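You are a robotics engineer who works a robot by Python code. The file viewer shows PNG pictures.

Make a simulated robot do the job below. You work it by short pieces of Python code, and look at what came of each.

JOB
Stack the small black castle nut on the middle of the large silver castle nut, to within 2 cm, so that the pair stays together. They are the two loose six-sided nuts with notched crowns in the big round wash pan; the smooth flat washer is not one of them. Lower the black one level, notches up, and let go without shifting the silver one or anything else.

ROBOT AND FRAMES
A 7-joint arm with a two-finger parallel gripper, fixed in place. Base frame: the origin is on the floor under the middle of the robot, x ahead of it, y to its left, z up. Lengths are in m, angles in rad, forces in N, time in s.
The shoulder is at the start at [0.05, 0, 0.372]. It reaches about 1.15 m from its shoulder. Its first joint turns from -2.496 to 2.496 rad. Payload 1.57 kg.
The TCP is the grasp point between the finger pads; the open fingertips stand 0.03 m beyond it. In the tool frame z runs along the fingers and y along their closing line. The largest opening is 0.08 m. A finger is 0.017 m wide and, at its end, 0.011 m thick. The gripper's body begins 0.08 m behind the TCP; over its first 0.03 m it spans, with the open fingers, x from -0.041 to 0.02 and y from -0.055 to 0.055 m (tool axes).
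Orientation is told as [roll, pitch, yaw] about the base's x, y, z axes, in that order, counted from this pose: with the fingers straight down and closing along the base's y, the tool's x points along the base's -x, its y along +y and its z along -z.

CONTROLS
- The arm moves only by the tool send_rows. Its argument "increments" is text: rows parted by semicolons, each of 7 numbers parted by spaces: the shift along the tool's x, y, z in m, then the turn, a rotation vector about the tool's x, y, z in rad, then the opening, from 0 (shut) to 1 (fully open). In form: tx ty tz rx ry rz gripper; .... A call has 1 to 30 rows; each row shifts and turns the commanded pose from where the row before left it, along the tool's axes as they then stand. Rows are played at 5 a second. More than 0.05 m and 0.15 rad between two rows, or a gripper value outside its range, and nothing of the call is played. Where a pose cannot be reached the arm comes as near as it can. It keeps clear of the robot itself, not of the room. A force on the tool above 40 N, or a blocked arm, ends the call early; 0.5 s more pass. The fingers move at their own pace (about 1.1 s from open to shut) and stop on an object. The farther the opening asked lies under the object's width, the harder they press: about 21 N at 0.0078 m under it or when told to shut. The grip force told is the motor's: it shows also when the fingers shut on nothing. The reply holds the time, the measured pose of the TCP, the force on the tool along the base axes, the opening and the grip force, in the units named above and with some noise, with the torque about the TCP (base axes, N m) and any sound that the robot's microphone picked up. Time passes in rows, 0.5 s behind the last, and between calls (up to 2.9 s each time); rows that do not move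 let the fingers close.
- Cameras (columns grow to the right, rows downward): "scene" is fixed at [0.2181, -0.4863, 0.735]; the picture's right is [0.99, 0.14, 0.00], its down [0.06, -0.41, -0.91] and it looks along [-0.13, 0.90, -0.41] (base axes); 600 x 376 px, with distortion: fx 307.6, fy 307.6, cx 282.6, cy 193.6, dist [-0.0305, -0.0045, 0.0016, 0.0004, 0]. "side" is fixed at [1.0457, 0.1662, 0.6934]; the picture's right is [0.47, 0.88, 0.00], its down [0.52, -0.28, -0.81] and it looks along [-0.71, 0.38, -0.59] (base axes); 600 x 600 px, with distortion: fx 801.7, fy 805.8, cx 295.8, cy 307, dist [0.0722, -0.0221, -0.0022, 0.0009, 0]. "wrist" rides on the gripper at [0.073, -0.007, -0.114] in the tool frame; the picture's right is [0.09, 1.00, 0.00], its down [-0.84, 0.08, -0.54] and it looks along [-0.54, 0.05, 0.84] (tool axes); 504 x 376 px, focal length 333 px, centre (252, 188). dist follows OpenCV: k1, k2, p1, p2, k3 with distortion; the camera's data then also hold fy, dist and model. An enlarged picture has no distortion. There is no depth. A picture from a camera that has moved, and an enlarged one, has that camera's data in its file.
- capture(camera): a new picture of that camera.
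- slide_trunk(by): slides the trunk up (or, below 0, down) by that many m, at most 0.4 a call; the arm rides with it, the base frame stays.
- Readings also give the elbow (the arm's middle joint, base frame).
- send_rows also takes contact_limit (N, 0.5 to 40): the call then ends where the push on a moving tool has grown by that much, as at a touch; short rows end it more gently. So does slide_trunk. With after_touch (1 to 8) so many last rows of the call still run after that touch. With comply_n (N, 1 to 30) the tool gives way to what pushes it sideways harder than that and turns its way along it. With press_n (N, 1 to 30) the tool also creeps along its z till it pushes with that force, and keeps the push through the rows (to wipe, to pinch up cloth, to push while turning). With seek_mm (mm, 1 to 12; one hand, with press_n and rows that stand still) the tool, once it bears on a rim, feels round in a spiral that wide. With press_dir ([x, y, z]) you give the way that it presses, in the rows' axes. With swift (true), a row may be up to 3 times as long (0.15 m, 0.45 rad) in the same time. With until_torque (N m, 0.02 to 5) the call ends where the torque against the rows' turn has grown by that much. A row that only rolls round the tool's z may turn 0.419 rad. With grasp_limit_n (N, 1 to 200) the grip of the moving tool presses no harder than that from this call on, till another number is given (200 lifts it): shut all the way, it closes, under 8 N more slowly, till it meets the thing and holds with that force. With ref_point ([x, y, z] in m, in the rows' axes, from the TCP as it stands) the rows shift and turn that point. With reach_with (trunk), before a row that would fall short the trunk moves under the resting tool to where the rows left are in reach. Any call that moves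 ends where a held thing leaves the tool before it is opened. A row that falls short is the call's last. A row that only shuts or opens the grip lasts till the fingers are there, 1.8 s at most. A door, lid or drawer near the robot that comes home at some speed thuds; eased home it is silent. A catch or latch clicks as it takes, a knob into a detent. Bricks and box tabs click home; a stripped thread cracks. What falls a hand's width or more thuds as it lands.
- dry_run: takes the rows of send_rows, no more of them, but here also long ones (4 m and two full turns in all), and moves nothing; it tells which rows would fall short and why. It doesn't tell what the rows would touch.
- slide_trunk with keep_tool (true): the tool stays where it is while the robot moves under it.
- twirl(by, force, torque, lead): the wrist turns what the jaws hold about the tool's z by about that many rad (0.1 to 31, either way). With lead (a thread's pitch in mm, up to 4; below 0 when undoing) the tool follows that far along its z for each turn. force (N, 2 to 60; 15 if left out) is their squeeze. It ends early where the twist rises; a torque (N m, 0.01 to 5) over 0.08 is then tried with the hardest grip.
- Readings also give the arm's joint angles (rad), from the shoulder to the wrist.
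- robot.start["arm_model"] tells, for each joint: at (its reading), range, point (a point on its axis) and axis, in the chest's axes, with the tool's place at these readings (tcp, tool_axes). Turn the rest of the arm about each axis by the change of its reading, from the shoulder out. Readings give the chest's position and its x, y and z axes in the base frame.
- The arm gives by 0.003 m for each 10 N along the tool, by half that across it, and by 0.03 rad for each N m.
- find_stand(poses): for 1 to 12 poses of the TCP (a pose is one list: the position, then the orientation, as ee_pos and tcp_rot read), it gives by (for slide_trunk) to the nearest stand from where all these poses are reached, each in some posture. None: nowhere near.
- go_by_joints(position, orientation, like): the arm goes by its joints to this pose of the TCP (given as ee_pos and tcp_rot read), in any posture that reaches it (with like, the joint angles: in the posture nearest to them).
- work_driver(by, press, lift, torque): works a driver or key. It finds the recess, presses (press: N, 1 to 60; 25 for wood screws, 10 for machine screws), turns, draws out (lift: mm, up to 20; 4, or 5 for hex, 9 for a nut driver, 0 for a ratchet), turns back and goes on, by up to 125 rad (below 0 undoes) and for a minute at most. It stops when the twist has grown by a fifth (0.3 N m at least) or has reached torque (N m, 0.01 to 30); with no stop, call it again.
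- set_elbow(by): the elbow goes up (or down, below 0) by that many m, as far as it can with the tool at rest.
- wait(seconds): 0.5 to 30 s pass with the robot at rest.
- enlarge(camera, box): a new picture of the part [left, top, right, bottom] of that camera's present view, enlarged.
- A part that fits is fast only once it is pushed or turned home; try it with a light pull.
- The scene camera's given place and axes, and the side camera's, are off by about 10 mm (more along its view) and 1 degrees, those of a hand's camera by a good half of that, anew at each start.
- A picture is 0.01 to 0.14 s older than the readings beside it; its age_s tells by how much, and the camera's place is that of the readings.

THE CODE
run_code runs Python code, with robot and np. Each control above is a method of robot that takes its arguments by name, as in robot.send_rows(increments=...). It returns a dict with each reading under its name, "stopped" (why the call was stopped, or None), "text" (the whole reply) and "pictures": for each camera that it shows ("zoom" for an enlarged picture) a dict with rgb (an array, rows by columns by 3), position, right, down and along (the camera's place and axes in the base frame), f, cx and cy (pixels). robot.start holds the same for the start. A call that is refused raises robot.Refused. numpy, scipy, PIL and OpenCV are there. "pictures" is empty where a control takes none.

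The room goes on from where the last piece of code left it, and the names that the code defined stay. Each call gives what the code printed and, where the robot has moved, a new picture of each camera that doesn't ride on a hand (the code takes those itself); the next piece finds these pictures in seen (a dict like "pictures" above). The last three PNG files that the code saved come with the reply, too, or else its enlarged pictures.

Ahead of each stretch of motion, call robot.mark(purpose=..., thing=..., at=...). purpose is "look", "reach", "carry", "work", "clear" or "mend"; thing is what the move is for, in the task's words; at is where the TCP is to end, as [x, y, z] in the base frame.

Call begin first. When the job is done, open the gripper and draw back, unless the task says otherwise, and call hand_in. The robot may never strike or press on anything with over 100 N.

Request:
begin()

```text
The code runs in /workdir/runs/start0.
t: 0.0
ee_pos: [0.6651, 0.1972, 0.2674]
tcp_rot: [-0.001, 0.002, -0.001]
force: [-0.4, -0.9, 0.0]
ft_torque: [0.01, -0.03, -0.01]
width: 0.0799
gripper_force: 0.0
joint angles: [-0.099, 0.344, -0.176, 0.274, 0.213, 0.333, 0.288]
elbow: [0.4859, 0.1429, 0.6831]
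trunk travel left (down, up): [-0.092, 0.118]
chest position: [0.002, 0.0019, 0.4574]
chest axes: [[1.0, 0.0002, -0.0028], [-0.0002, 1.0, -0.002], [0.0028, 0.002, 1.0]]
at 0 s; pictures: scene, side
```

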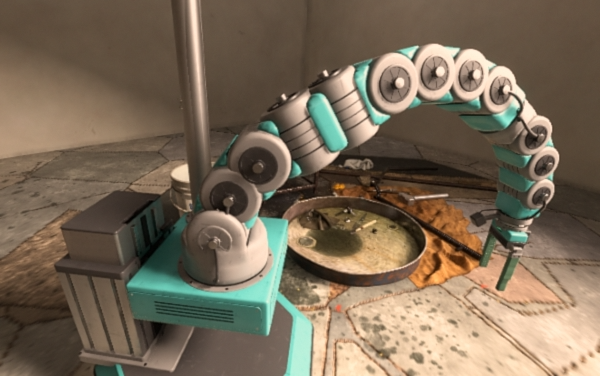

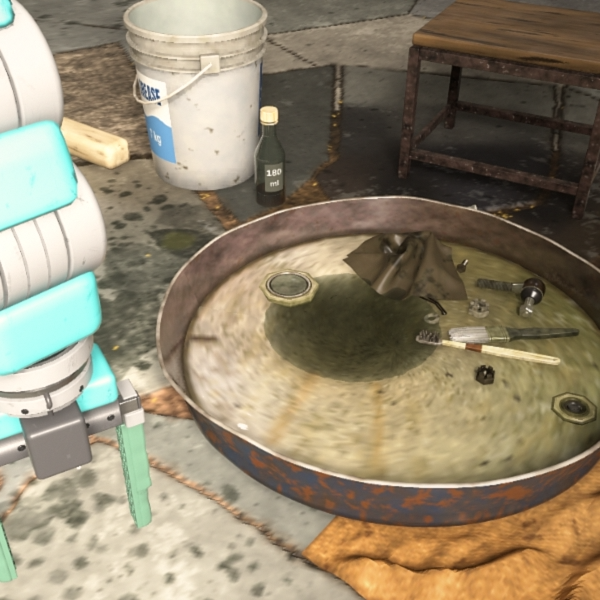

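```python
from PIL import Image
import cv2, json
print(robot.start.keys())
print(robot.start['arm_model'])
def save(p,name):
    Image.fromarray(p['rgb']).save(name)
r=robot.enlarge(camera='side',box=[400,240,600,440])
z1=r['pictures']['zoom']; print({k:v for k,v in z1.items() if k!='rgb'}, z1['rgb'].shape); save(z1,'a.png')
r=robot.enlarge(camera='scene',box=[280,180,430,290])
z2=r['pictures']['zoom']; print({k:v for k,v in z2.items() if k!='rgb'}, z2['rgb'].shape); save(z2,'b.png')
r=robot.enlarge(camera='side',box=[230,230,350,350])
z3=r['pictures']['zoom']; save(z3,'c.png')
```

```text
dict_keys(['stopped', 'text', 't', 'ee_pos', 'tcp_rot', 'force', 'ft_torque', 'width', 'gripper_force', 'joint angles', 'elbow', 'trunk travel left (down, up)', 'chest position', 'chest axes', 'pictures', 'arm_model'])
{'at': [-0.09983, 0.34366, -0.1761, 0.27332, 0.21293, 0.33283, 0.28885], 'range': [[-2.46091, 2.46091], [-0.41888, 0.64577], [-0.62832, 0.62832], [-0.29671, 0.64577], [-2.86234, 2.86234], [-0.68068, 0.68068], [-3.00197, 3.00197]], 'point': [[0.049, -0.0007, -0.0846], [0.1179, 0.0058, 0.124], [0.2384, 0.0304, 0.1978], [0.4874, 0.1427, 0.2264], [0.5455, 0.16, 0.1877], [0.6622, 0.195, 0.0295], [0.6625, 0.1952, -0.0305]], 'axis': [[0.0028, 0.002, -1.0], [-0.2991, 2.9851, 0.0051], [1.0279, 0.1059, -1.7123], [-1.5502, 3.619, -0.7068], [0.8081, 0.2412, -0.5373], [-0.8551, 2.8755, 0.0048], [0.0041, 0.0029, -1.0]], 'slides': [False, False, False, False, False, False, False], 'tcp': [0.6631, 0.1956, -0.1855], 'tool_axes': [[-1.0, -0.0002, -0.0041], [-0.0002, 1.0, 0.0029], [0.0041, 0.0029, -1.0]]}
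{'position': array([1.0457, 0.1662, 0.6934]), 'right': array([0.4716, 0.8818, 0.    ]), 'down': array([ 0.5197, -0.2779, -0.8079]), 'along': array([-0.7124,  0.381 , -0.5894]), 'f': 2423.7, 'cx': -312.1, 'cy': 200.7, 'age_s': 0.039} (600, 600, 3)
{'position': array([ 0.2181, -0.4863,  0.735 ]), 'right': array([0.9902, 0.1395, 0.    ]), 'down': array([ 0.0571, -0.4057, -0.9122]), 'along': array([-0.1272,  0.9033, -0.4098]), 'f': 1043.9, 'cx': 52.0, 'cy': 46.8, 'age_s': 0.022} (377, 600, 3)
at 0 s; pictures: a.png, b.png, c.png
```

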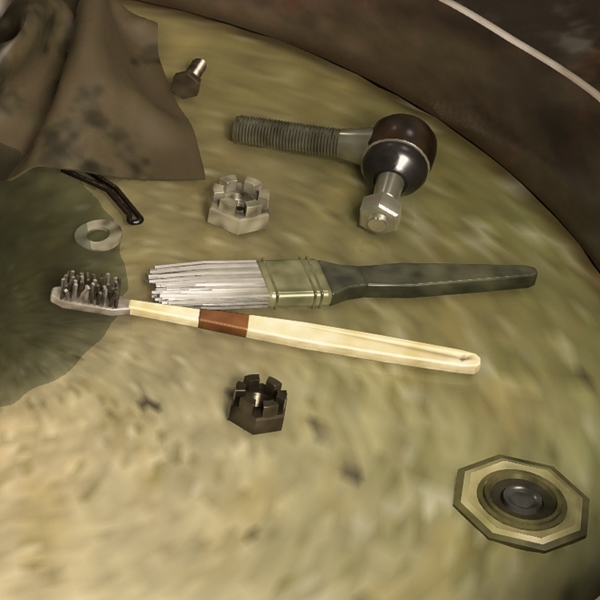

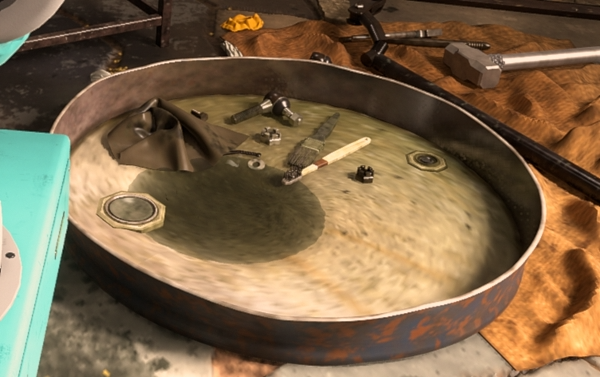

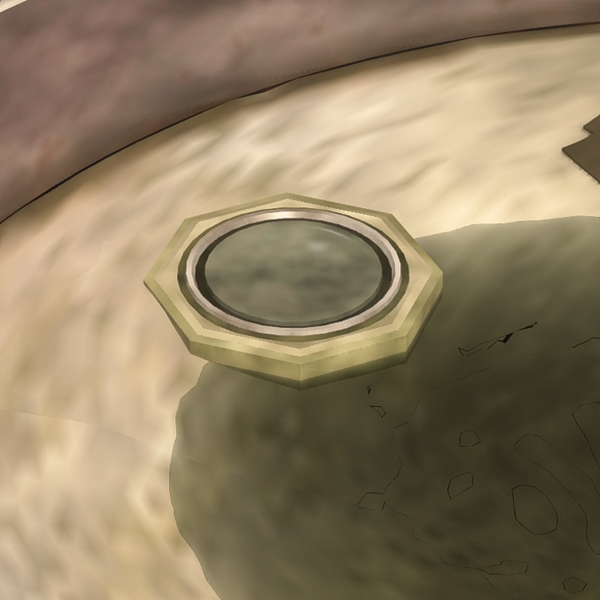

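```python
def zoom(cam,c,h):
    return robot.enlarge(camera=cam,box=[int(c[0]-h),int(c[1]-h),int(c[0]+h),int(c[1]+h)])['pictures']['zoom']
sb=zoom('side',(486,375),25); ss=zoom('side',(479,308),25)
cb=zoom('scene',(371,230),15); cs=zoom('scene',(346,218),15)
for p in (sb,ss,cb,cs): print(p['rgb'].shape,p['f'],p['cx'],p['cy'])
Image.fromarray(np.hstack([sb['rgb'],ss['rgb']])).save('a.png')
Image.fromarray(np.hstack([cb['rgb'],cs['rgb']])).save('b.png')
w=robot.capture(camera='wrist')['pictures']['wrist']; save(w,'c.png'); print({k:v for k,v in w.items() if k!='rgb'})
```

```text
(600, 600, 3) 9706.7 -1991.7 -517.0
(600, 600, 3) 9706.7 -1908.1 287.2
(377, 600, 3) 3847.7 -808.8 -267.5
(377, 600, 3) 3847.7 -494.2 -117.3
{'position': array([0.592 , 0.1905, 0.3802]), 'right': array([-0.0934,  0.9956, -0.0022]), 'down': array([0.8377, 0.0798, 0.5402]), 'along': array([ 0.5381,  0.0487, -0.8415]), 'f': 332.8, 'cx': 252.0, 'cy': 188.0, 'age_s': 0.029}
at 0 s; pictures: a.png, b.png, c.png
```

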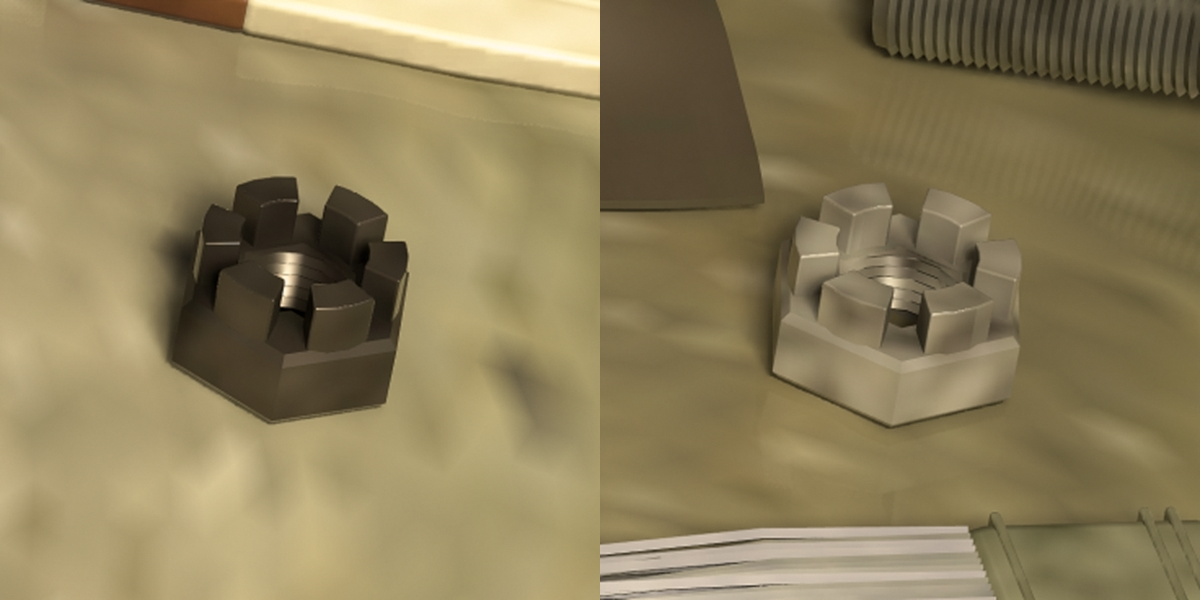

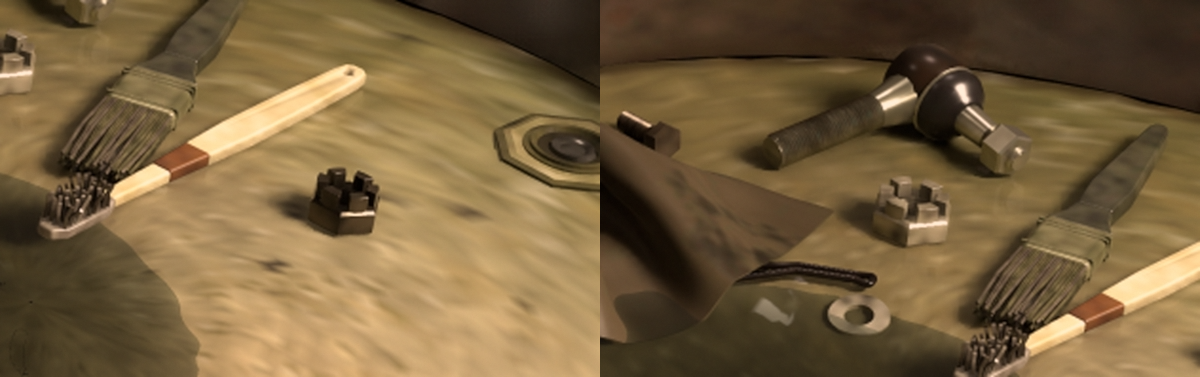

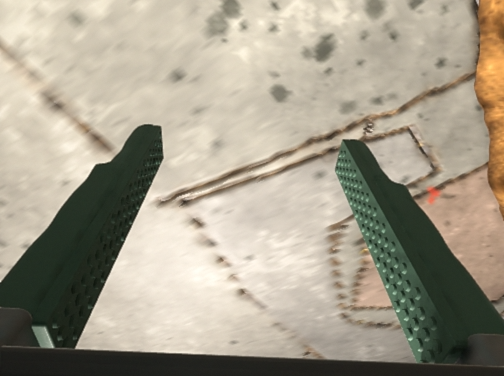

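```python
def ray(p,u,v):
    d=p['along']+p['right']*(u-p['cx'])/p['f']+p['down']*(v-p['cy'])/p.get('fy',p['f'])
    return np.array(p['position']),d/np.linalg.norm(d)
def tri(*rays):
    A=np.zeros((3,3));b=np.zeros(3)
    for o,d in rays:
        M=np.eye(3)-np.outer(d,d);A+=M;b+=M@o
    x=np.linalg.solve(A,b)
    return x,[np.linalg.norm(np.cross(x-o,d)) for o,d in rays]
def proj(p,X):
    d=np.asarray(X)-p['position']; z=d@p['along']
    return np.stack([p['cx']+p['f']*(d@p['right'])/z,p['cy']+p.get('fy',p['f'])*(d@p['down'])/z],-1)
def onz(p,u,v,z):
    o,d=ray(p,u,v); return o+d*(z-o[2])/d[2]
B=tri(ray(sb,303,245),ray(cb,347,182));S=tri(ray(ss,306,250),ray(cs,313,193))
print(B,S)
for p,X,wd in ((sb,B[0],209),(ss,S[0],225),(cb,B[0],64),(cs,S[0],70)):
    print(wd/p['f']*((X-p['position'])@p['along']))
print(robot.start['pictures']['side'].keys())
print({k:v for k,v in robot.start['pictures']['side'].items() if k!='rgb'})
```

```text
(array([0.46397173, 0.75605726, 0.0180836 ]), [np.float64(0.002236285090059364), np.float64(0.00223628509005921)]) (array([0.34469908, 0.84033674, 0.01934255]), [np.float64(0.0028424785986833657), np.float64(0.002842478598683396)])
0.02233228361734244
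0.026738638221163936
0.02303279395150049
0.026843745487062396
dict_keys(['position', 'right', 'down', 'along', 'f', 'cx', 'cy', 'fy', 'dist', 'model', 'age_s', 'rgb'])
{'position': array([1.0457, 0.1662, 0.6934]), 'right': array([0.4716, 0.8818, 0.    ]), 'down': array([ 0.5197, -0.2779, -0.8079]), 'along': array([-0.7124,  0.381 , -0.5894]), 'f': 801.7, 'cx': 295.8, 'cy': 307.0, 'fy': 805.8, 'dist': array([ 0.0722, -0.0221, -0.0022,  0.0009,  0.    ]), 'model': 'radial', 'age_s': 0.039}
at 0 s; pictures: none, as the robot has not moved
```

```python
np.set_printoptions(precision=4,suppress=True)
for p,pts in ((sb,[(171,362),(272,423),(386,404)]),(ss,[(173,374),(290,427),(409,399)])):
    P=np.array([onz(p,*q,0.001) for q in pts]); print(P)
    for i in range(2):
        e=P[i+1]-P[i]; print(np.linalg.norm(e),np.degrees(np.arctan2(e[1],e[0])))
    print('centre',P[0]+P[2]-P[1])
# rim
from scipy.optimize import least_squares
rim2=[(51,128),(100,82),(200,59),(300,61),(400,84),(500,140),(544,210),(500,278),(400,313),(300,320),(200,297),(100,247)]
sd=robot.start['pictures']['side']
K=np.array([[sd['f'],0,sd['cx']],[0,sd['fy'],sd['cy']],[0,0,1]])
rs=cv2.undistortPoints(np.array([(157,335),(200,251),(300,206),(400,196),(500,215),(590,263),(560,462),(450,487),(350,482),(250,447),(190,400)],float).reshape(-1,1,2),K,sd['dist'],P=K).reshape(-1,2)
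def res(x):
    return [np.linalg.norm(onz(z2,*q,x[2])[:2]-x[:2])-x[3] for q in rim2]+[np.linalg.norm(onz(sd,*q,x[2])[:2]-x[:2])-x[3] for q in rs]
o=least_squares(res,[0.35,0.65,0.08,0.3]);print(o.x,np.abs(o.fun).max())
for yaw in (0,0.5,1.0,1.5,2.0):
    print(yaw,robot.find_stand(poses=[[0.464,0.756,0.035,0,0,yaw],[0.345,0.84,0.05,0,0,yaw],[0.464,0.756,0.15,0,0,yaw]])['text'])
```

```text
[[0.4602 0.7434 0.001 ]
 [0.4731 0.7467 0.001 ]
 [0.4765 0.7594 0.001 ]]
0.013346920226776237 14.382166692986514
0.013141357669000408 75.27247152580225
centre [0.4635 0.7561 0.001 ]
[[0.3417 0.8249 0.001 ]
 [0.3567 0.8305 0.001 ]
 [0.3589 0.8466 0.001 ]]
0.016018744734084094 20.699602883957883
0.01617550110348861 81.93070022511337
centre [0.3439 0.8409 0.001 ]
[0.3455 0.6903 0.0617 0.3088] 0.006348791165471324
0 by: None
0.5 by: None
1.0 by: None
1.5 by: None
2.0 by: None
at 0 s; pictures: scene, side
```

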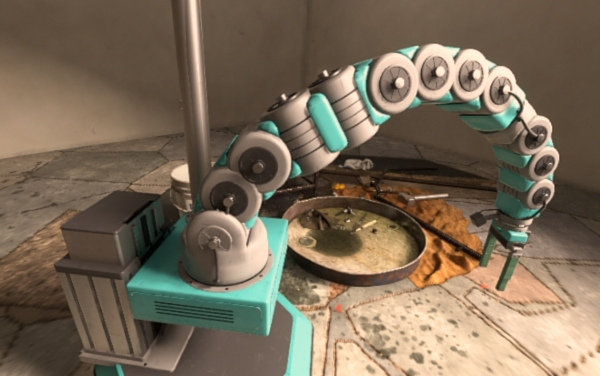

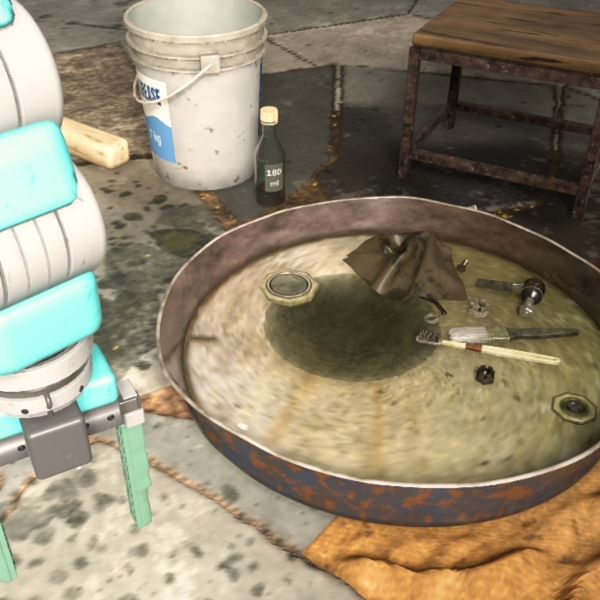

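```python
from scipy.spatial.transform import Rotation as Rot, Slerp
R0=np.diag([-1.,1,-1])
def Rof(rpy): return Rot.from_euler('xyz',rpy).as_matrix()@R0
def rpy_of(R): return Rot.from_matrix(R@R0.T).as_euler('xyz')
def rows_from(p0,Ra,poses):
    out=[];p=np.array(p0);R=Ra
    for (q,Q,g) in poses:
        t=R.T@(np.array(q)-p); rv=Rot.from_matrix(R.T@Q).as_rotvec()
        out.append(' '.join('%.5f'%v for v in (*t,*rv,g))); p=np.array(q);R=Q
    return '; '.join(out)
p0=np.array(robot.start['ee_pos']);Rs=Rof(robot.start['tcp_rot'])
for P in ([0.464,0.756,0.15],[0.464,0.756,0.04],[0.345,0.84,0.06]):
  for yaw in (0.25,1.3):
    print(P,yaw,robot.dry_run(increments=rows_from(p0,Rs,[(P,Rof([0,0,yaw]),1)]))['text'])
    print(robot.find_stand(poses=[[*P,0,0,yaw]])['text'])
```

```text
[0.464, 0.756, 0.15] 0.25 would fall short: row 1 (row 1: the arm can't take that pose from this posture; short by 0.152 m and 0.052 rad; no clear posture reaches the last pose from here; it does with the tool turned by [0.454, -0.262, 0.0] rad about the base axes; with reach_with the robot looks for a place from which the rows are in reach)
by: None
[0.464, 0.756, 0.15] 1.3 would fall short: row 1 (row 1: the arm can't take that pose from this posture; short by 0.152 m and 0.314 rad; no clear posture reaches the last pose from here; it does with the tool turned by [0.506, -0.14, 0.0] rad about the base axes; with reach_with the robot looks for a place from which the rows are in reach)
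by: None
[0.464, 0.756, 0.04] 0.25 would fall short: row 1 (row 1: joint 2 at its end (1 is at the shoulder); short by 0.179 m and 0.07 rad; no clear posture reaches the last pose from here; with reach_with the robot looks for a place from which the rows are in reach)
by: None
[0.464, 0.756, 0.04] 1.3 would fall short: row 1 (row 1: joint 2 at its end (1 is at the shoulder); short by 0.179 m and 0.367 rad; no clear posture reaches the last pose from here; with reach_with the robot looks for a place from which the rows are in reach)
by: None
[0.345, 0.84, 0.06] 0.25 would fall short: row 1 (row 1: joint 2 at its end (1 is at the shoulder); short by 0.21 m and 0.07 rad; no clear posture reaches the last pose from here; with reach_with the robot looks for a place from which the rows are in reach)
by: None
[0.345, 0.84, 0.06] 1.3 would fall short: row 1 (row 1: joint 2 at its end (1 is at the shoulder); short by 0.211 m and 0.367 rad; no clear posture reaches the last pose from here; with reach_with the robot looks for a place from which the rows are in reach)
by: None
at 0 s; pictures: scene, side
```

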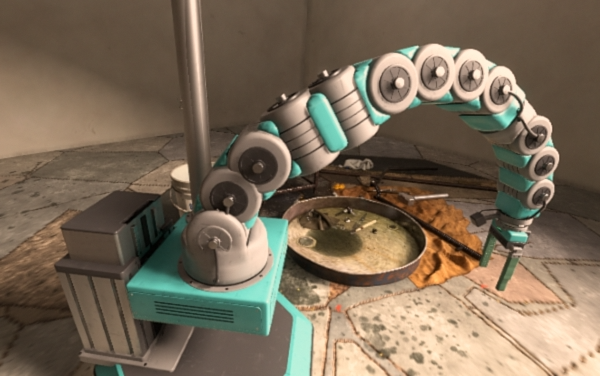

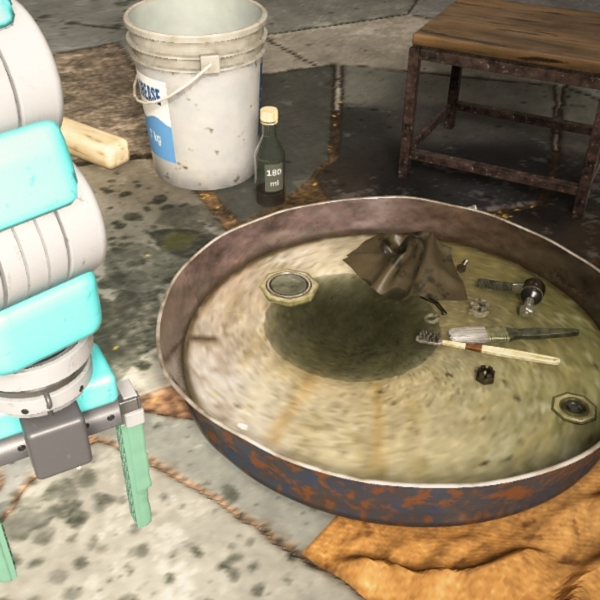

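```python
def Rhand(yaw,tilt,flip=False):
    R=Rof([0,-tilt,yaw])
    return R@np.diag([-1.,-1,1]) if flip else R
yaw=np.radians(74.8)
Bb=np.array([0.4637,0.756,0.002]);Sb=np.array([0.3443,0.8406,0.002])
for flip in (False,True):
  for td in (20,25,30,35,40,45,50,55):
    R=Rhand(yaw,np.radians(td),flip)
    ps=[Bb+[0,0,0.005]-0.027*R[:,2],Sb+[0,0,0.025]-0.027*R[:,2],Bb+[0,0,0.08]-0.027*R[:,2],Sb+[0,0,0.08]-0.027*R[:,2]]
    ps=[[float(v) for v in (*p,*rpy_of(R))] for p in ps]
    print(flip,td,[robot.find_stand(poses=[p])['text'] for p in ps[:2]],robot.find_stand(poses=ps)['text'])
```

```text
False 20 ['by: None', 'by: None'] by: None
False 25 ['by: None', 'by: None'] by: None
False 30 ['by: None', 'by: None'] by: None
False 35 ['by: 0.0', 'by: None'] by: None
False 40 ['by: 0.0', 'by: 0.0'] by: 0.0
False 45 ['by: 0.0', 'by: 0.0'] by: 0.0
False 50 ['by: 0.0', 'by: 0.0'] by: 0.0
False 55 ['by: 0.0', 'by: 0.0'] by: 0.0
True 20 ['by: None', 'by: None'] by: None
True 25 ['by: None', 'by: None'] by: None
True 30 ['by: None', 'by: None'] by: None
True 35 ['by: 0.0', 'by: None'] by: None
True 40 ['by: 0.0', 'by: 0.0'] by: 0.0
True 45 ['by: 0.0', 'by: 0.0'] by: 0.0
True 50 ['by: 0.0', 'by: 0.0'] by: 0.0
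True 55 ['by: 0.0', 'by: 0.0'] by: 0.0
at 0 s; pictures: scene, side
```

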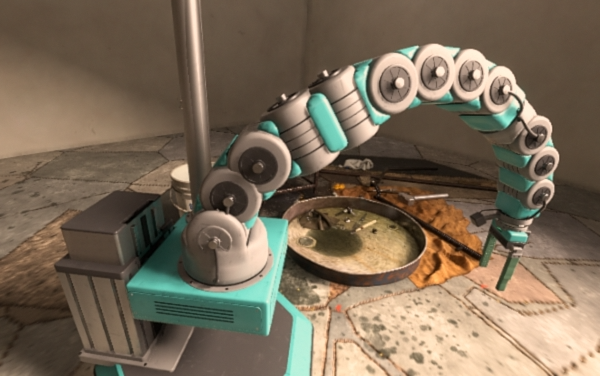

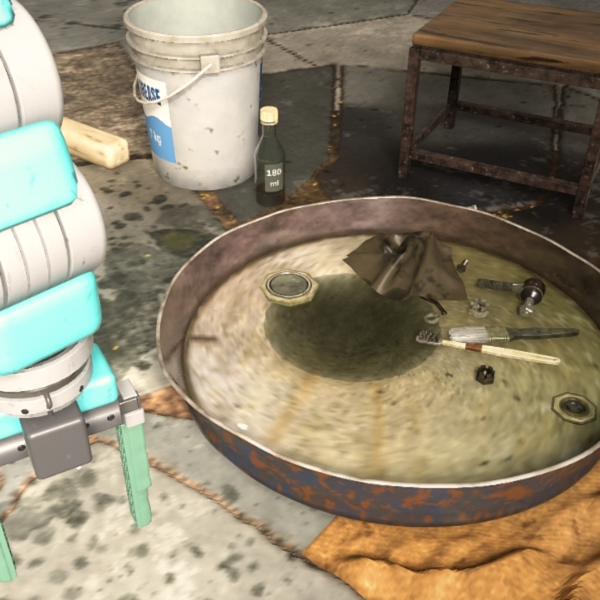

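```python
for flip in (False,True):
  for td in (37,38,39,40,41,42,44):
    R=Rhand(yaw,np.radians(td),flip)
    ps=[Bb+[0,0,0.10]-0.06*R[:,2],Bb+[0,0,0.005]-0.027*R[:,2],Bb+[0,0,0.06]-0.027*R[:,2],Sb+[0,0,0.06]-0.027*R[:,2],Sb+[0,0,0.025]-0.027*R[:,2],Sb+[0.004,0.015,0.015]-0.027*R[:,2]]
    print(flip,td,robot.dry_run(increments=rows_from(p0,Rs,[(p,R,0.6) for p in ps]))['text'][:260])
h1=robot.enlarge(camera='side',box=[0,330,260,590])['pictures']['zoom'];save(h1,'a.png')
h2=robot.enlarge(camera='scene',box=[450,195,560,300])['pictures']['zoom'];Image.fromarray(h2['rgb']).resize((1200,754),Image.LANCZOS).save('b.png')
g1=robot.enlarge(camera='side',box=[335,200,485,350])['pictures']['zoom']
g2=robot.enlarge(camera='scene',box=[295,200,350,235])['pictures']['zoom']
Image.fromarray(np.vstack([g1['rgb'],g2['rgb']])).save('c.png')
```

```text
False 37 would fall short: row 6 (row 6: joint 2 at its end (1 is at the shoulder); short by 0.016 m and 0.0 rad; the last pose is in reach with the trunk moved by -0.05 m; with reach_with the robot looks for a place from which the rows are in reach)
False 38 would fall short: row 6 (row 6: joint 2 at its end (1 is at the shoulder); short by 0.014 m and 0.0 rad; the last pose is in reach with the trunk moved by -0.05 m; with reach_with the robot looks for a place from which the rows are in reach)
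False 39 would fall short: row 6 (row 6: joint 2 at its end (1 is at the shoulder); short by 0.012 m and 0.0 rad; the last pose is in reach with the trunk moved by -0.05 m; with reach_with the robot looks for a place from which the rows are in reach)
False 40 would fall short: row 6 (row 6: joint 2 at its end (1 is at the shoulder); short by 0.011 m and 0.0 rad; the last pose is in reach with the trunk moved by -0.05 m; with reach_with the robot looks for a place from which the rows are in reach)
False 41 would fall short: row 6 (row 6: joint 2 at its end (1 is at the shoulder); short by 0.009 m and 0.0 rad; the last pose is in reach with the trunk moved by -0.05 m; with reach_with the robot looks for a place from which the rows are in reach)
False 42 would fall short: row 6 (row 6: joint 2 at its end (1 is at the shoulder); short by 0.007 m and 0.0 rad; the last pose is in reach with the trunk moved by -0.05 m; with reach_with the robot looks for a place from which the rows are in reach)
False 44 would fall short: row 6 (row 6: joint 2 at its end (1 is at the shoulder); short by 0.005 m and 0.0 rad; the last pose is in reach with the trunk moved by -0.05 m; with reach_with the robot looks for a place from which the rows are in reach)
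True 37 would fall short: row 6 (row 6: joint 2 at its end (1 is at the shoulder); short by 0.016 m and 0.0 rad; the last pose is in reach with the trunk moved by -0.05 m; with reach_with the robot looks for a place from which the rows are in reach)
True 38 would fall short: row 6 (row 6: joint 2 at its end (1 is at the shoulder); short by 0.014 m and 0.0 rad; the last pose is in reach with the trunk moved by -0.05 m; with reach_with the robot looks for a place from which the rows are in reach)
True 39 would fall short: row 6 (row 6: joint 2 at its end (1 is at the shoulder); short by 0.012 m and 0.0 rad; the last pose is in reach with the trunk moved by -0.05 m; with reach_with the robot looks for a place from which the rows are in reach)
True 40 would fall short: row 6 (row 6: joint 2 at its end (1 is at the shoulder); short by 0.01 m and 0.0 rad; the last pose is in reach with the trunk moved by -0.05 m; with reach_with the robot looks for a place from which the rows are in reach)
True 41 would fall short: row 6 (row 6: joint 2 at its end (1 is at the shoulder); short by 0.008 m and 0.0 rad; the last pose is in reach with the trunk moved by -0.05 m; with reach_with the robot looks for a place from which the rows are in reach)
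True 42 would fall short: row 6 (row 6: joint 2 at its end (1 is at the shoulder); short by 0.007 m and 0.0 rad; the last pose is in reach with the trunk moved by -0.05 m; with reach_with the robot looks for a place from which the rows are in reach)
True 44 would fall short: row 6 (row 6: joint 2 at its end (1 is at the shoulder); short by 0.005 m and 0.0 rad; the last pose is in reach with the trunk moved by -0.05 m; with reach_with the robot looks for a place from which the rows are in reach)
at 0 s; pictures: scene, side, a.png, b.png, c.png
```

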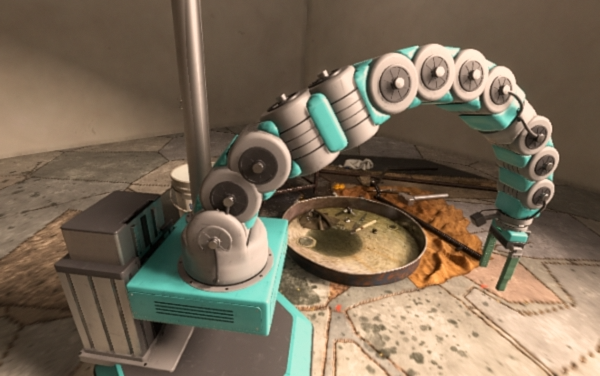

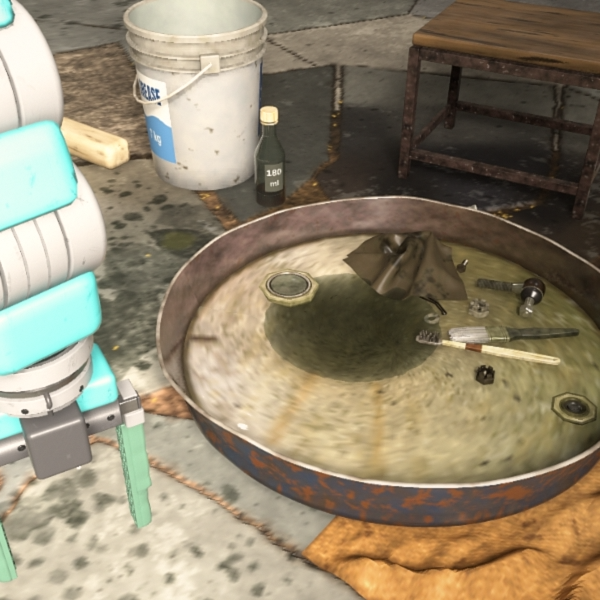

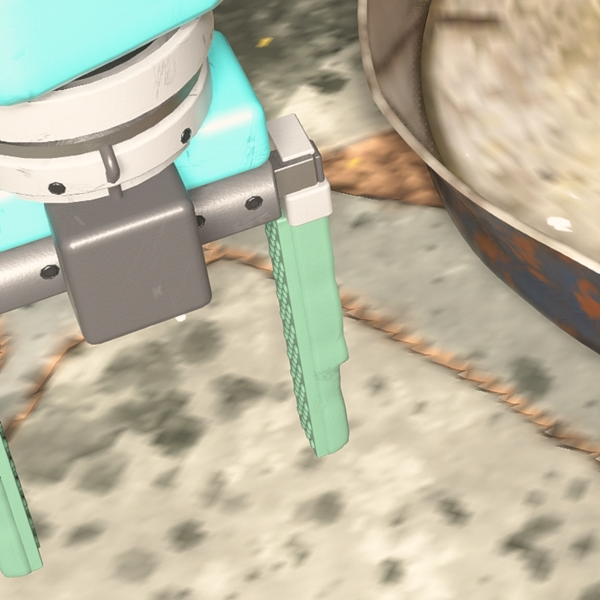

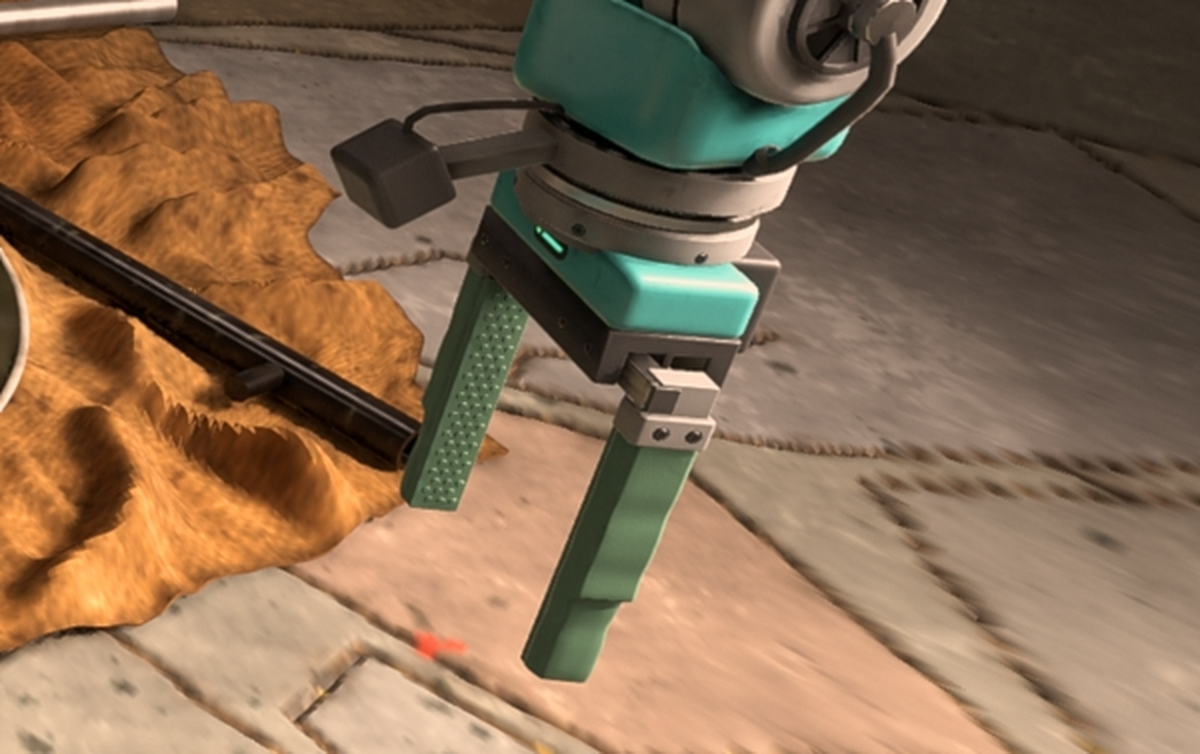

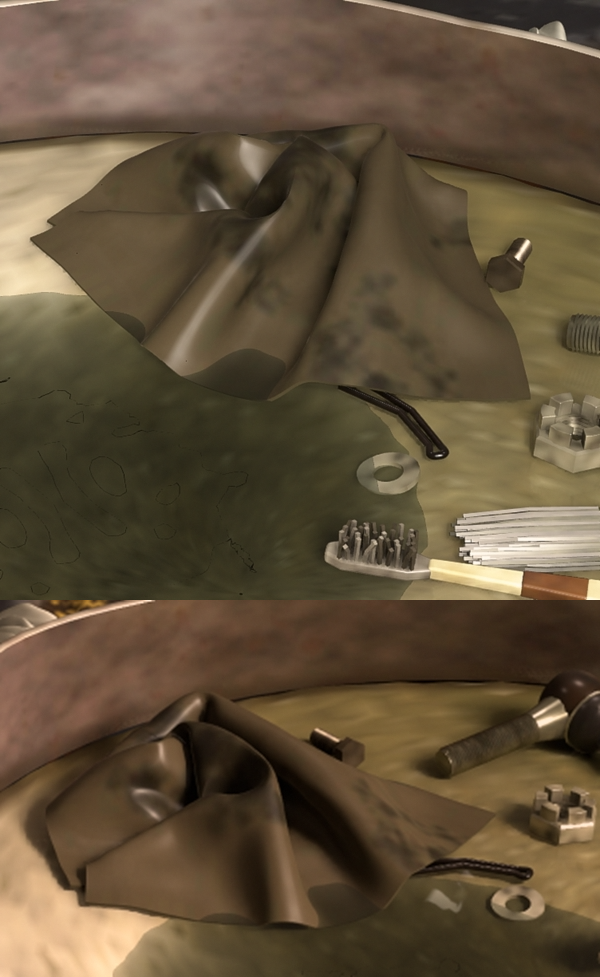

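```python
print('rag peak',tri(ray(g1,382,125),ray(g2,200,93)))
print('rag corner',tri(ray(g1,530,399),ray(g2,495,213)))
print('washer',tri(ray(g1,388,472),ray(g2,517,302)))
print('pin',tri(ray(g1,440,455),ray(g2,528,274)))
print('toothbrush hole',tri(ray(z1,467,358),ray(cb,349,71)))
print('toothbrush band',tri(ray(z1,224,317),ray(cb,183,158)))
print('brush end',tri(ray(z1,536,272),ray(cs,557,126)))
print('rod nut',tri(ray(z1,377,224),ray(cs,417,154)))
print('rod end',tri(ray(z1,234,129),ray(cs,173,152)))
print('cap',tri(ray(z1,522,494),ray(cb,570,147)))
for td in (38,40,42):
    R=Rhand(yaw,np.radians(td))
    ps=[Bb+[0,0,0.0]-0.027*R[:,2],Sb+[0.005,0.02,0.015]-0.027*R[:,2],Sb+[0.005,0.02,0.07]-0.027*R[:,2]]
    ps=[[float(v) for v in (*p,*rpy_of(R))] for p in ps]
    print(td,[robot.find_stand(poses=[p])['text'] for p in ps],robot.find_stand(poses=ps)['text'])
```

```text
rag peak (array([0.18  , 0.8705, 0.0449]), [np.float64(0.0029451700976488447), np.float64(0.002945170097648746)])
rag corner (array([0.3153, 0.8439, 0.0071]), [np.float64(0.0032646820667475043), np.float64(0.0032646820667474948)])
washer (array([0.3228, 0.7751, 0.0023]), [np.float64(0.0027811972087973635), np.float64(0.002781197208797365)])
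pin (array([0.3278, 0.7937, 0.0063]), [np.float64(0.0024625459796278003), np.float64(0.002462545979627891)])
toothbrush hole (array([0.4795, 0.8608, 0.0068]), [np.float64(0.002341600598685933), np.float64(0.002341600598685747)])
toothbrush band (array([0.4092, 0.7807, 0.0097]), [np.float64(0.0017141652705200403), np.float64(0.0017141652705198733)])
brush end (array([0.4471, 0.9329, 0.0073]), [np.float64(0.0030769652183200713), np.float64(0.003076965218320207)])
rod nut (array([0.3882, 0.888 , 0.0131]), [np.float64(0.0038825063907925884), np.float64(0.0038825063907926873)])
rod end (array([0.2929, 0.8788, 0.0123]), [np.float64(0.0033799941982989947), np.float64(0.0033799941982989063)])
cap (array([0.555 , 0.8218, 0.003 ]), [np.float64(0.0013101069519575465), np.float64(0.001310106951957877)])
38 ['by: 0.0', 'by: None', 'by: 0.0'] by: None
40 ['by: 0.0', 'by: None', 'by: 0.0'] by: None
42 ['by: 0.0', 'by: None', 'by: 0.0'] by: None
at 0 s; pictures: scene, side
```

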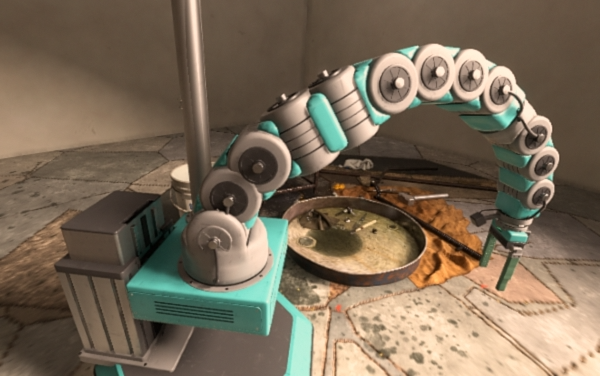

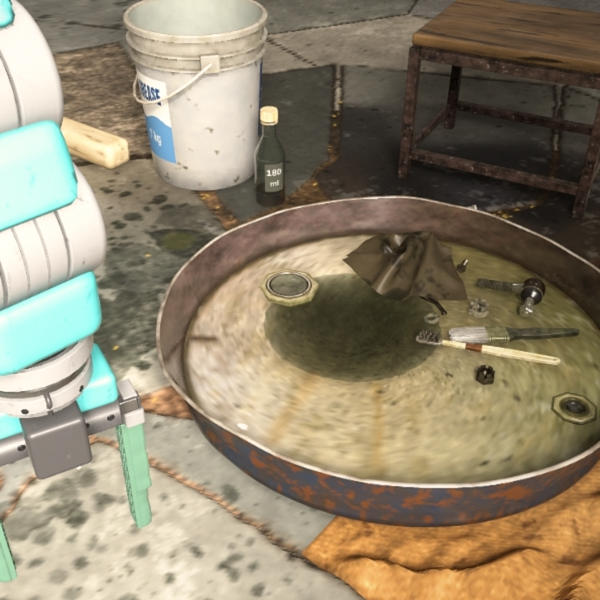

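```python
am=robot.start['arm_model']
chest=np.array(robot.start['chest position']);CA=np.array(robot.start['chest axes']).T
def fk(q,dz=0):
    R=np.array(am['tool_axes']).T;p=np.array(am['tcp'])
    for i in range(6,-1,-1):
        M=Rot.from_rotvec(np.array(am['axis'][i])*(q[i]-am['at'][i])).as_matrix();c=np.array(am['point'][i])
        p=c+M@(p-c);R=M@R
    return chest+CA@p+[0,0,dz],CA@R
print(fk(robot.start['joint angles']))
lo,hi=np.array(am['range']).T
def ik(p,R,dz,q0=[-1.1,0.55,0,0.1,0,0.2,0]):
    def f(q):
        a,Bm=fk(q,dz);return np.r_[a-p,0.3*Rot.from_matrix(Bm@R.T).as_rotvec(),1e-3*((q-(lo+hi)/2)/(hi-lo)*2)**3]
    o=least_squares(f,q0,bounds=(lo,hi));return o.x,np.linalg.norm(o.fun[:6])
for dz in (0,-0.05,-0.085):
  for td in (30,35,38,40,45):
    R=Rhand(yaw,np.radians(td))
    print(dz,td,*ik(Sb+[0,0,0.025]-0.027*R[:,2],R,dz),*ik(Sb+[0.005,0.02,0.015]-0.027*R[:,2],R,dz))
for td in (30,33,35,40):
    R=Rhand(yaw,np.radians(td))
    for e in ([0,0,0.025],[0.005,0.02,0.015]):
        ps=[Bb+[0,0,0.10]-0.06*R[:,2],Sb+e-0.027*R[:,2]]
        print(td,robot.dry_run(increments=rows_from(p0,Rs,[(p,R,0.6) for p in ps]))['text'][:260])
```

```text
(array([0.6633, 0.1962, 0.2686]), array([[-1.    ,  0.0003, -0.0027],
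       [ 0.0003,  1.    , -0.0002],
       [ 0.0027, -0.0002, -1.    ]]))
0 30 [-1.1618  0.5941 -0.0261  0.0036  0.0469  0.2422 -0.1173] 0.0947342002421784 [-1.1646  0.5953 -0.0263  0.0036  0.0441  0.235  -0.1129] 0.11647156040363042
0 35 [-1.1592  0.6005 -0.0252  0.0036  0.0654  0.2145 -0.1353] 0.08623747134384244 [-1.1623  0.6014 -0.0255  0.0036  0.0614  0.2084 -0.1295] 0.1082674593250742
0 38 [-1.1574  0.6046 -0.0246  0.0036  0.0797  0.1973 -0.1494] 0.08187423346432615 [-1.1607  0.6052 -0.0249  0.0036  0.0745  0.192  -0.1424] 0.10406125591541636
0 40 [-1.1561  0.6075 -0.0242  0.0036  0.0909  0.1856 -0.1605] 0.07929688940284325 [-1.1595  0.6079 -0.0245  0.0036  0.0846  0.181  -0.1524] 0.10157769885337056
0 45 [-1.1521  0.6149 -0.0231  0.0037  0.1273  0.1559 -0.1973] 0.07410150973210287 [-1.1561  0.6148 -0.0236  0.0036  0.117   0.1527 -0.1849] 0.09656608945936082
-0.05 30 [-1.1628  0.5733 -0.0262  0.0036  0.0475  0.2667 -0.1124] 0.07417194955446502 [-1.1656  0.5753 -0.0264  0.0036  0.0449  0.2579 -0.1083] 0.09561245109219393
-0.05 35 [-1.1602  0.5798 -0.0254  0.0036  0.0645  0.2384 -0.1286] 0.06451876597103269 [-1.1633  0.5815 -0.0256  0.0036  0.0608  0.2306 -0.1234] 0.0863083824731745
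-0.05 38 [-1.1585  0.584  -0.0248  0.0036  0.0774  0.2207 -0.1412] 0.05942650935324784 [-1.1617  0.5855 -0.025   0.0036  0.0728  0.2136 -0.1351] 0.08141548601490509
-0.05 40 [-1.1572  0.587  -0.0243  0.0036  0.0876  0.2085 -0.1513] 0.05635227348030918 [-1.1606  0.5883 -0.0247  0.0036  0.0822  0.202  -0.1443] 0.07846659429618326
-0.05 45 [-1.1535  0.5948 -0.0231  0.0037  0.121   0.1773 -0.1847] 0.049894058430687525 [-1.1574  0.5956 -0.0236  0.0037  0.1122  0.1724 -0.1742] 0.07228101247883272
-0.085 30 [-1.1634  0.558  -0.0263  0.0036  0.0482  0.285  -0.109 ] 0.061573474529174416 [-1.1662  0.5606 -0.0264  0.0036  0.0456  0.2749 -0.1052] 0.08273479328695765
-0.085 35 [-1.1608  0.5645 -0.0255  0.0036  0.064   0.2565 -0.1239] 0.0511145080790667 [-1.1639  0.5668 -0.0257  0.0036  0.0605  0.2473 -0.1192] 0.07265653480005402
-0.085 38 [-1.1591  0.5687 -0.0249  0.0036  0.0761  0.2385 -0.1355] 0.04550275166771473 [-1.1624  0.5709 -0.0251  0.0036  0.0718  0.2301 -0.13  ] 0.06727021637848578
-0.085 40 [-1.1579  0.5717 -0.0244  0.0037  0.0855  0.2262 -0.1448] 0.04206892875036341 [-1.1613  0.5737 -0.0247  0.0036  0.0805  0.2183 -0.1385] 0.06398226402950671
-0.085 45 [-1.1544  0.5797 -0.0232  0.0037  0.1162  0.1943 -0.1753] 0.03467542271487901 [-1.1582  0.5811 -0.0236  0.0037  0.1085  0.1879 -0.1662] 0.056923488543033585
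30 would fall short: row 2 (row 2: joint 2 at its end (1 is at the shoulder); short by 0.027 m and 0.0 rad; the last pose is in reach with the trunk moved by -0.05 m; with reach_with the robot looks for a place from which the rows are in reach)
30 would fall short: row 2 (row 2: joint 2 at its end (1 is at the shoulder); short by 0.068 m and 0.0 rad; no clear posture reaches the last pose from here; with reach_with the robot looks for a place from which the rows are in reach)
33 would fall short: row 2 (row 2: joint 2 at its end (1 is at the shoulder); short by 0.011 m and 0.0 rad; the last pose is in reach with the trunk moved by -0.05 m; with reach_with the robot looks for a place from which the rows are in reach)
33 would fall short: row 2 (row 2: joint 2 at its end (1 is at the shoulder); short by 0.049 m and 0.0 rad; no clear posture reaches the last pose from here; with reach_with the robot looks for a place from which the rows are in reach)
35 every row is in reach
35 would fall short: row 2 (row 2: joint 2 at its end (1 is at the shoulder); short by 0.04 m and 0.0 rad; no clear posture reaches the last pose from here; with reach_with the robot looks for a place from which the rows are in reach)
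40 every row is in reach
40 would fall short: row 2 (row 2: joint 2 at its end (1 is at the shoulder); short by 0.022 m and 0.0 rad; the last pose is in reach with the trunk moved by -0.05 m; with reach_with the robot looks for a place from which the rows are in reach)
at 0 s; pictures: scene, side
```

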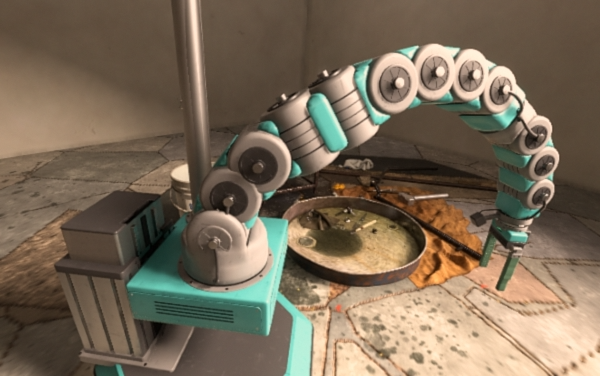

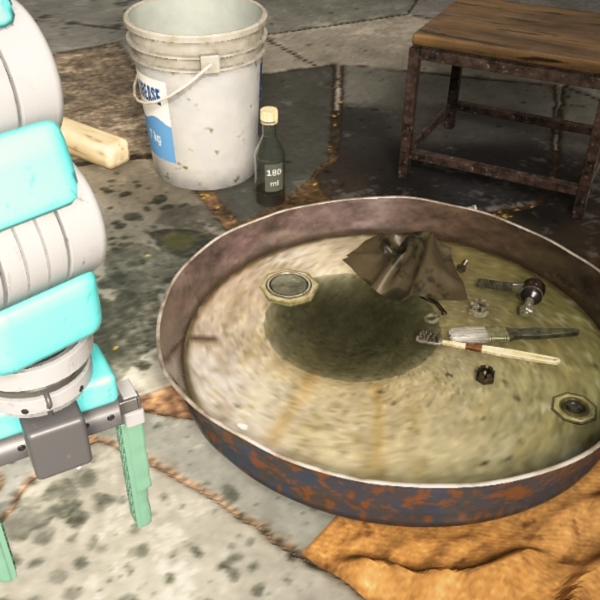

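```python
def show(r):
    print({k:r[k] for k in ('t','ee_pos','tcp_rot','force','width','gripper_force','joint angles','stopped','trunk travel left (down, up)') if k in r})
def path(pa,Ra,pb,Rb,ga,gb,n,via=None):
    sl=Slerp([0,1],Rot.from_matrix([Ra,Rb]));out=[]
    ctrl=[np.array(pa)]+[np.array(v) for v in (via or [])]+[np.array(pb)]
    for i in range(1,n+1):
        u=i/n;s=u*u*(3-2*u);c=ctrl
        while len(c)>1: c=[(1-s)*a+s*b for a,b in zip(c[:-1],c[1:])]
        out.append((c[0],sl(min(s,1)).as_matrix(),ga+(gb-ga)*s))
    return out
Rg=Rhand(yaw,np.radians(40))
pre=Bb+[0,0,0.025]-(0.025+0.05)*Rg[:,2]
print(pre)
robot.mark(purpose='reach',thing='small black castle nut',at=pre.tolist())
r=robot.slide_trunk(by=-0.06);show(r)
pc=np.array(r['ee_pos']);Rc=Rof(r['tcp_rot'])
inc=rows_from(pc,Rc,path(pc,Rc,pre,Rg,1,0.6,22,via=[[0.58,0.38,0.21],[0.44,0.60,0.18]]))
d=robot.dry_run(increments=inc)['text'];print(d)
if d.startswith('every'):
    r=robot.send_rows(increments=inc);show(r)
    w1=robot.capture(camera='wrist');show(w1);save(w1['pictures']['wrist'],'a.png')
```

```text
[0.4511 0.7095 0.0845]
{'t': 1.4, 'ee_pos': [0.6654, 0.1971, 0.2067], 'tcp_rot': [-0.001, 0.002, -0.001], 'force': [0.3, 0.2, -0.7], 'width': 0.0799, 'gripper_force': 0.1, 'joint angles': [-0.105, 0.344, -0.171, 0.272, 0.208, 0.333, 0.29], 'stopped': None, 'trunk travel left (down, up)': [-0.032, 0.178]}
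every row is in reach
{'t': 6.8, 'ee_pos': [0.4504, 0.7079, 0.0847], 'tcp_rot': [-0.004, -0.699, 1.308], 'force': [-0.3, -0.2, -0.3], 'width': 0.0481, 'gripper_force': 0.0, 'joint angles': [-1.637, 0.518, 0.461, 0.162, 0.862, 0.159, -1.286], 'stopped': None, 'trunk travel left (down, up)': [-0.032, 0.178]}
{'stopped': None}
at 7 s; pictures: scene, side, a.png
```

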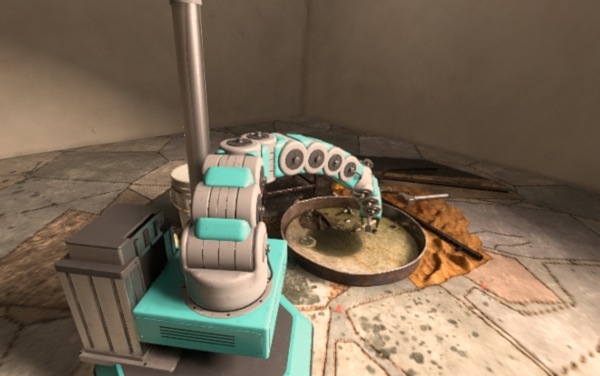

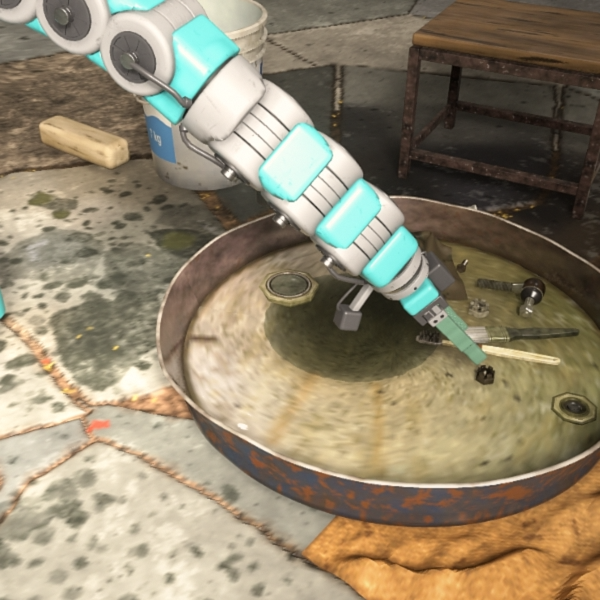

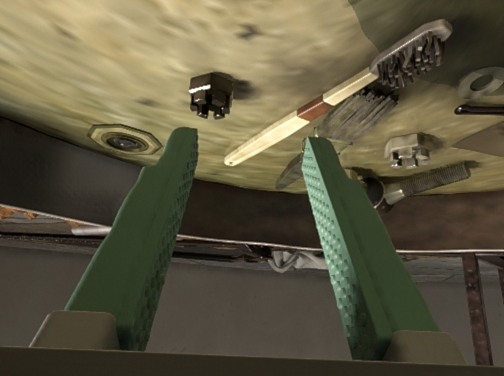

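```python
r1=r
def enl(cam,box): return robot.enlarge(camera=cam,box=[int(b) for b in box])['pictures']['zoom']
wb1=enl('wrist',[170,65,254,128]); ws1=enl('wrist',[366,120,450,183])
wf1=enl('wrist',[160,105,244,168]); wf2=enl('wrist',[275,115,359,178])
sf1=enl('side',[430,310,510,390])
print(wb1['rgb'].shape,{k:v for k,v in wb1.items() if k!='rgb'})
def up(p,k=2): return np.array(Image.fromarray(p['rgb']).resize((p['rgb'].shape[1]*k,p['rgb'].shape[0]*k),Image.LANCZOS))
Image.fromarray(np.vstack([up(wb1),up(ws1)])).save('a.png')
Image.fromarray(np.vstack([up(wf1),up(wf2)])).save('b.png')
Image.fromarray(up(sf1)).save('c.png')
print(proj(w1['pictures']['wrist'],np.array([Bb,Sb])))
```

```text
(376, 504, 3) {'position': array([0.4222, 0.5827, 0.1266]), 'right': array([-0.9789,  0.1947, -0.0623]), 'down': array([-0.0003,  0.3036,  0.9528]), 'along': array([ 0.2045,  0.9328, -0.297 ]), 'f': 1986.1, 'cx': 490.7, 'cy': 734.1, 'age_s': 0.021}
[[253.4134  81.7766]
 [422.7369 136.6168]]
at 7 s; pictures: a.png, b.png, c.png
```

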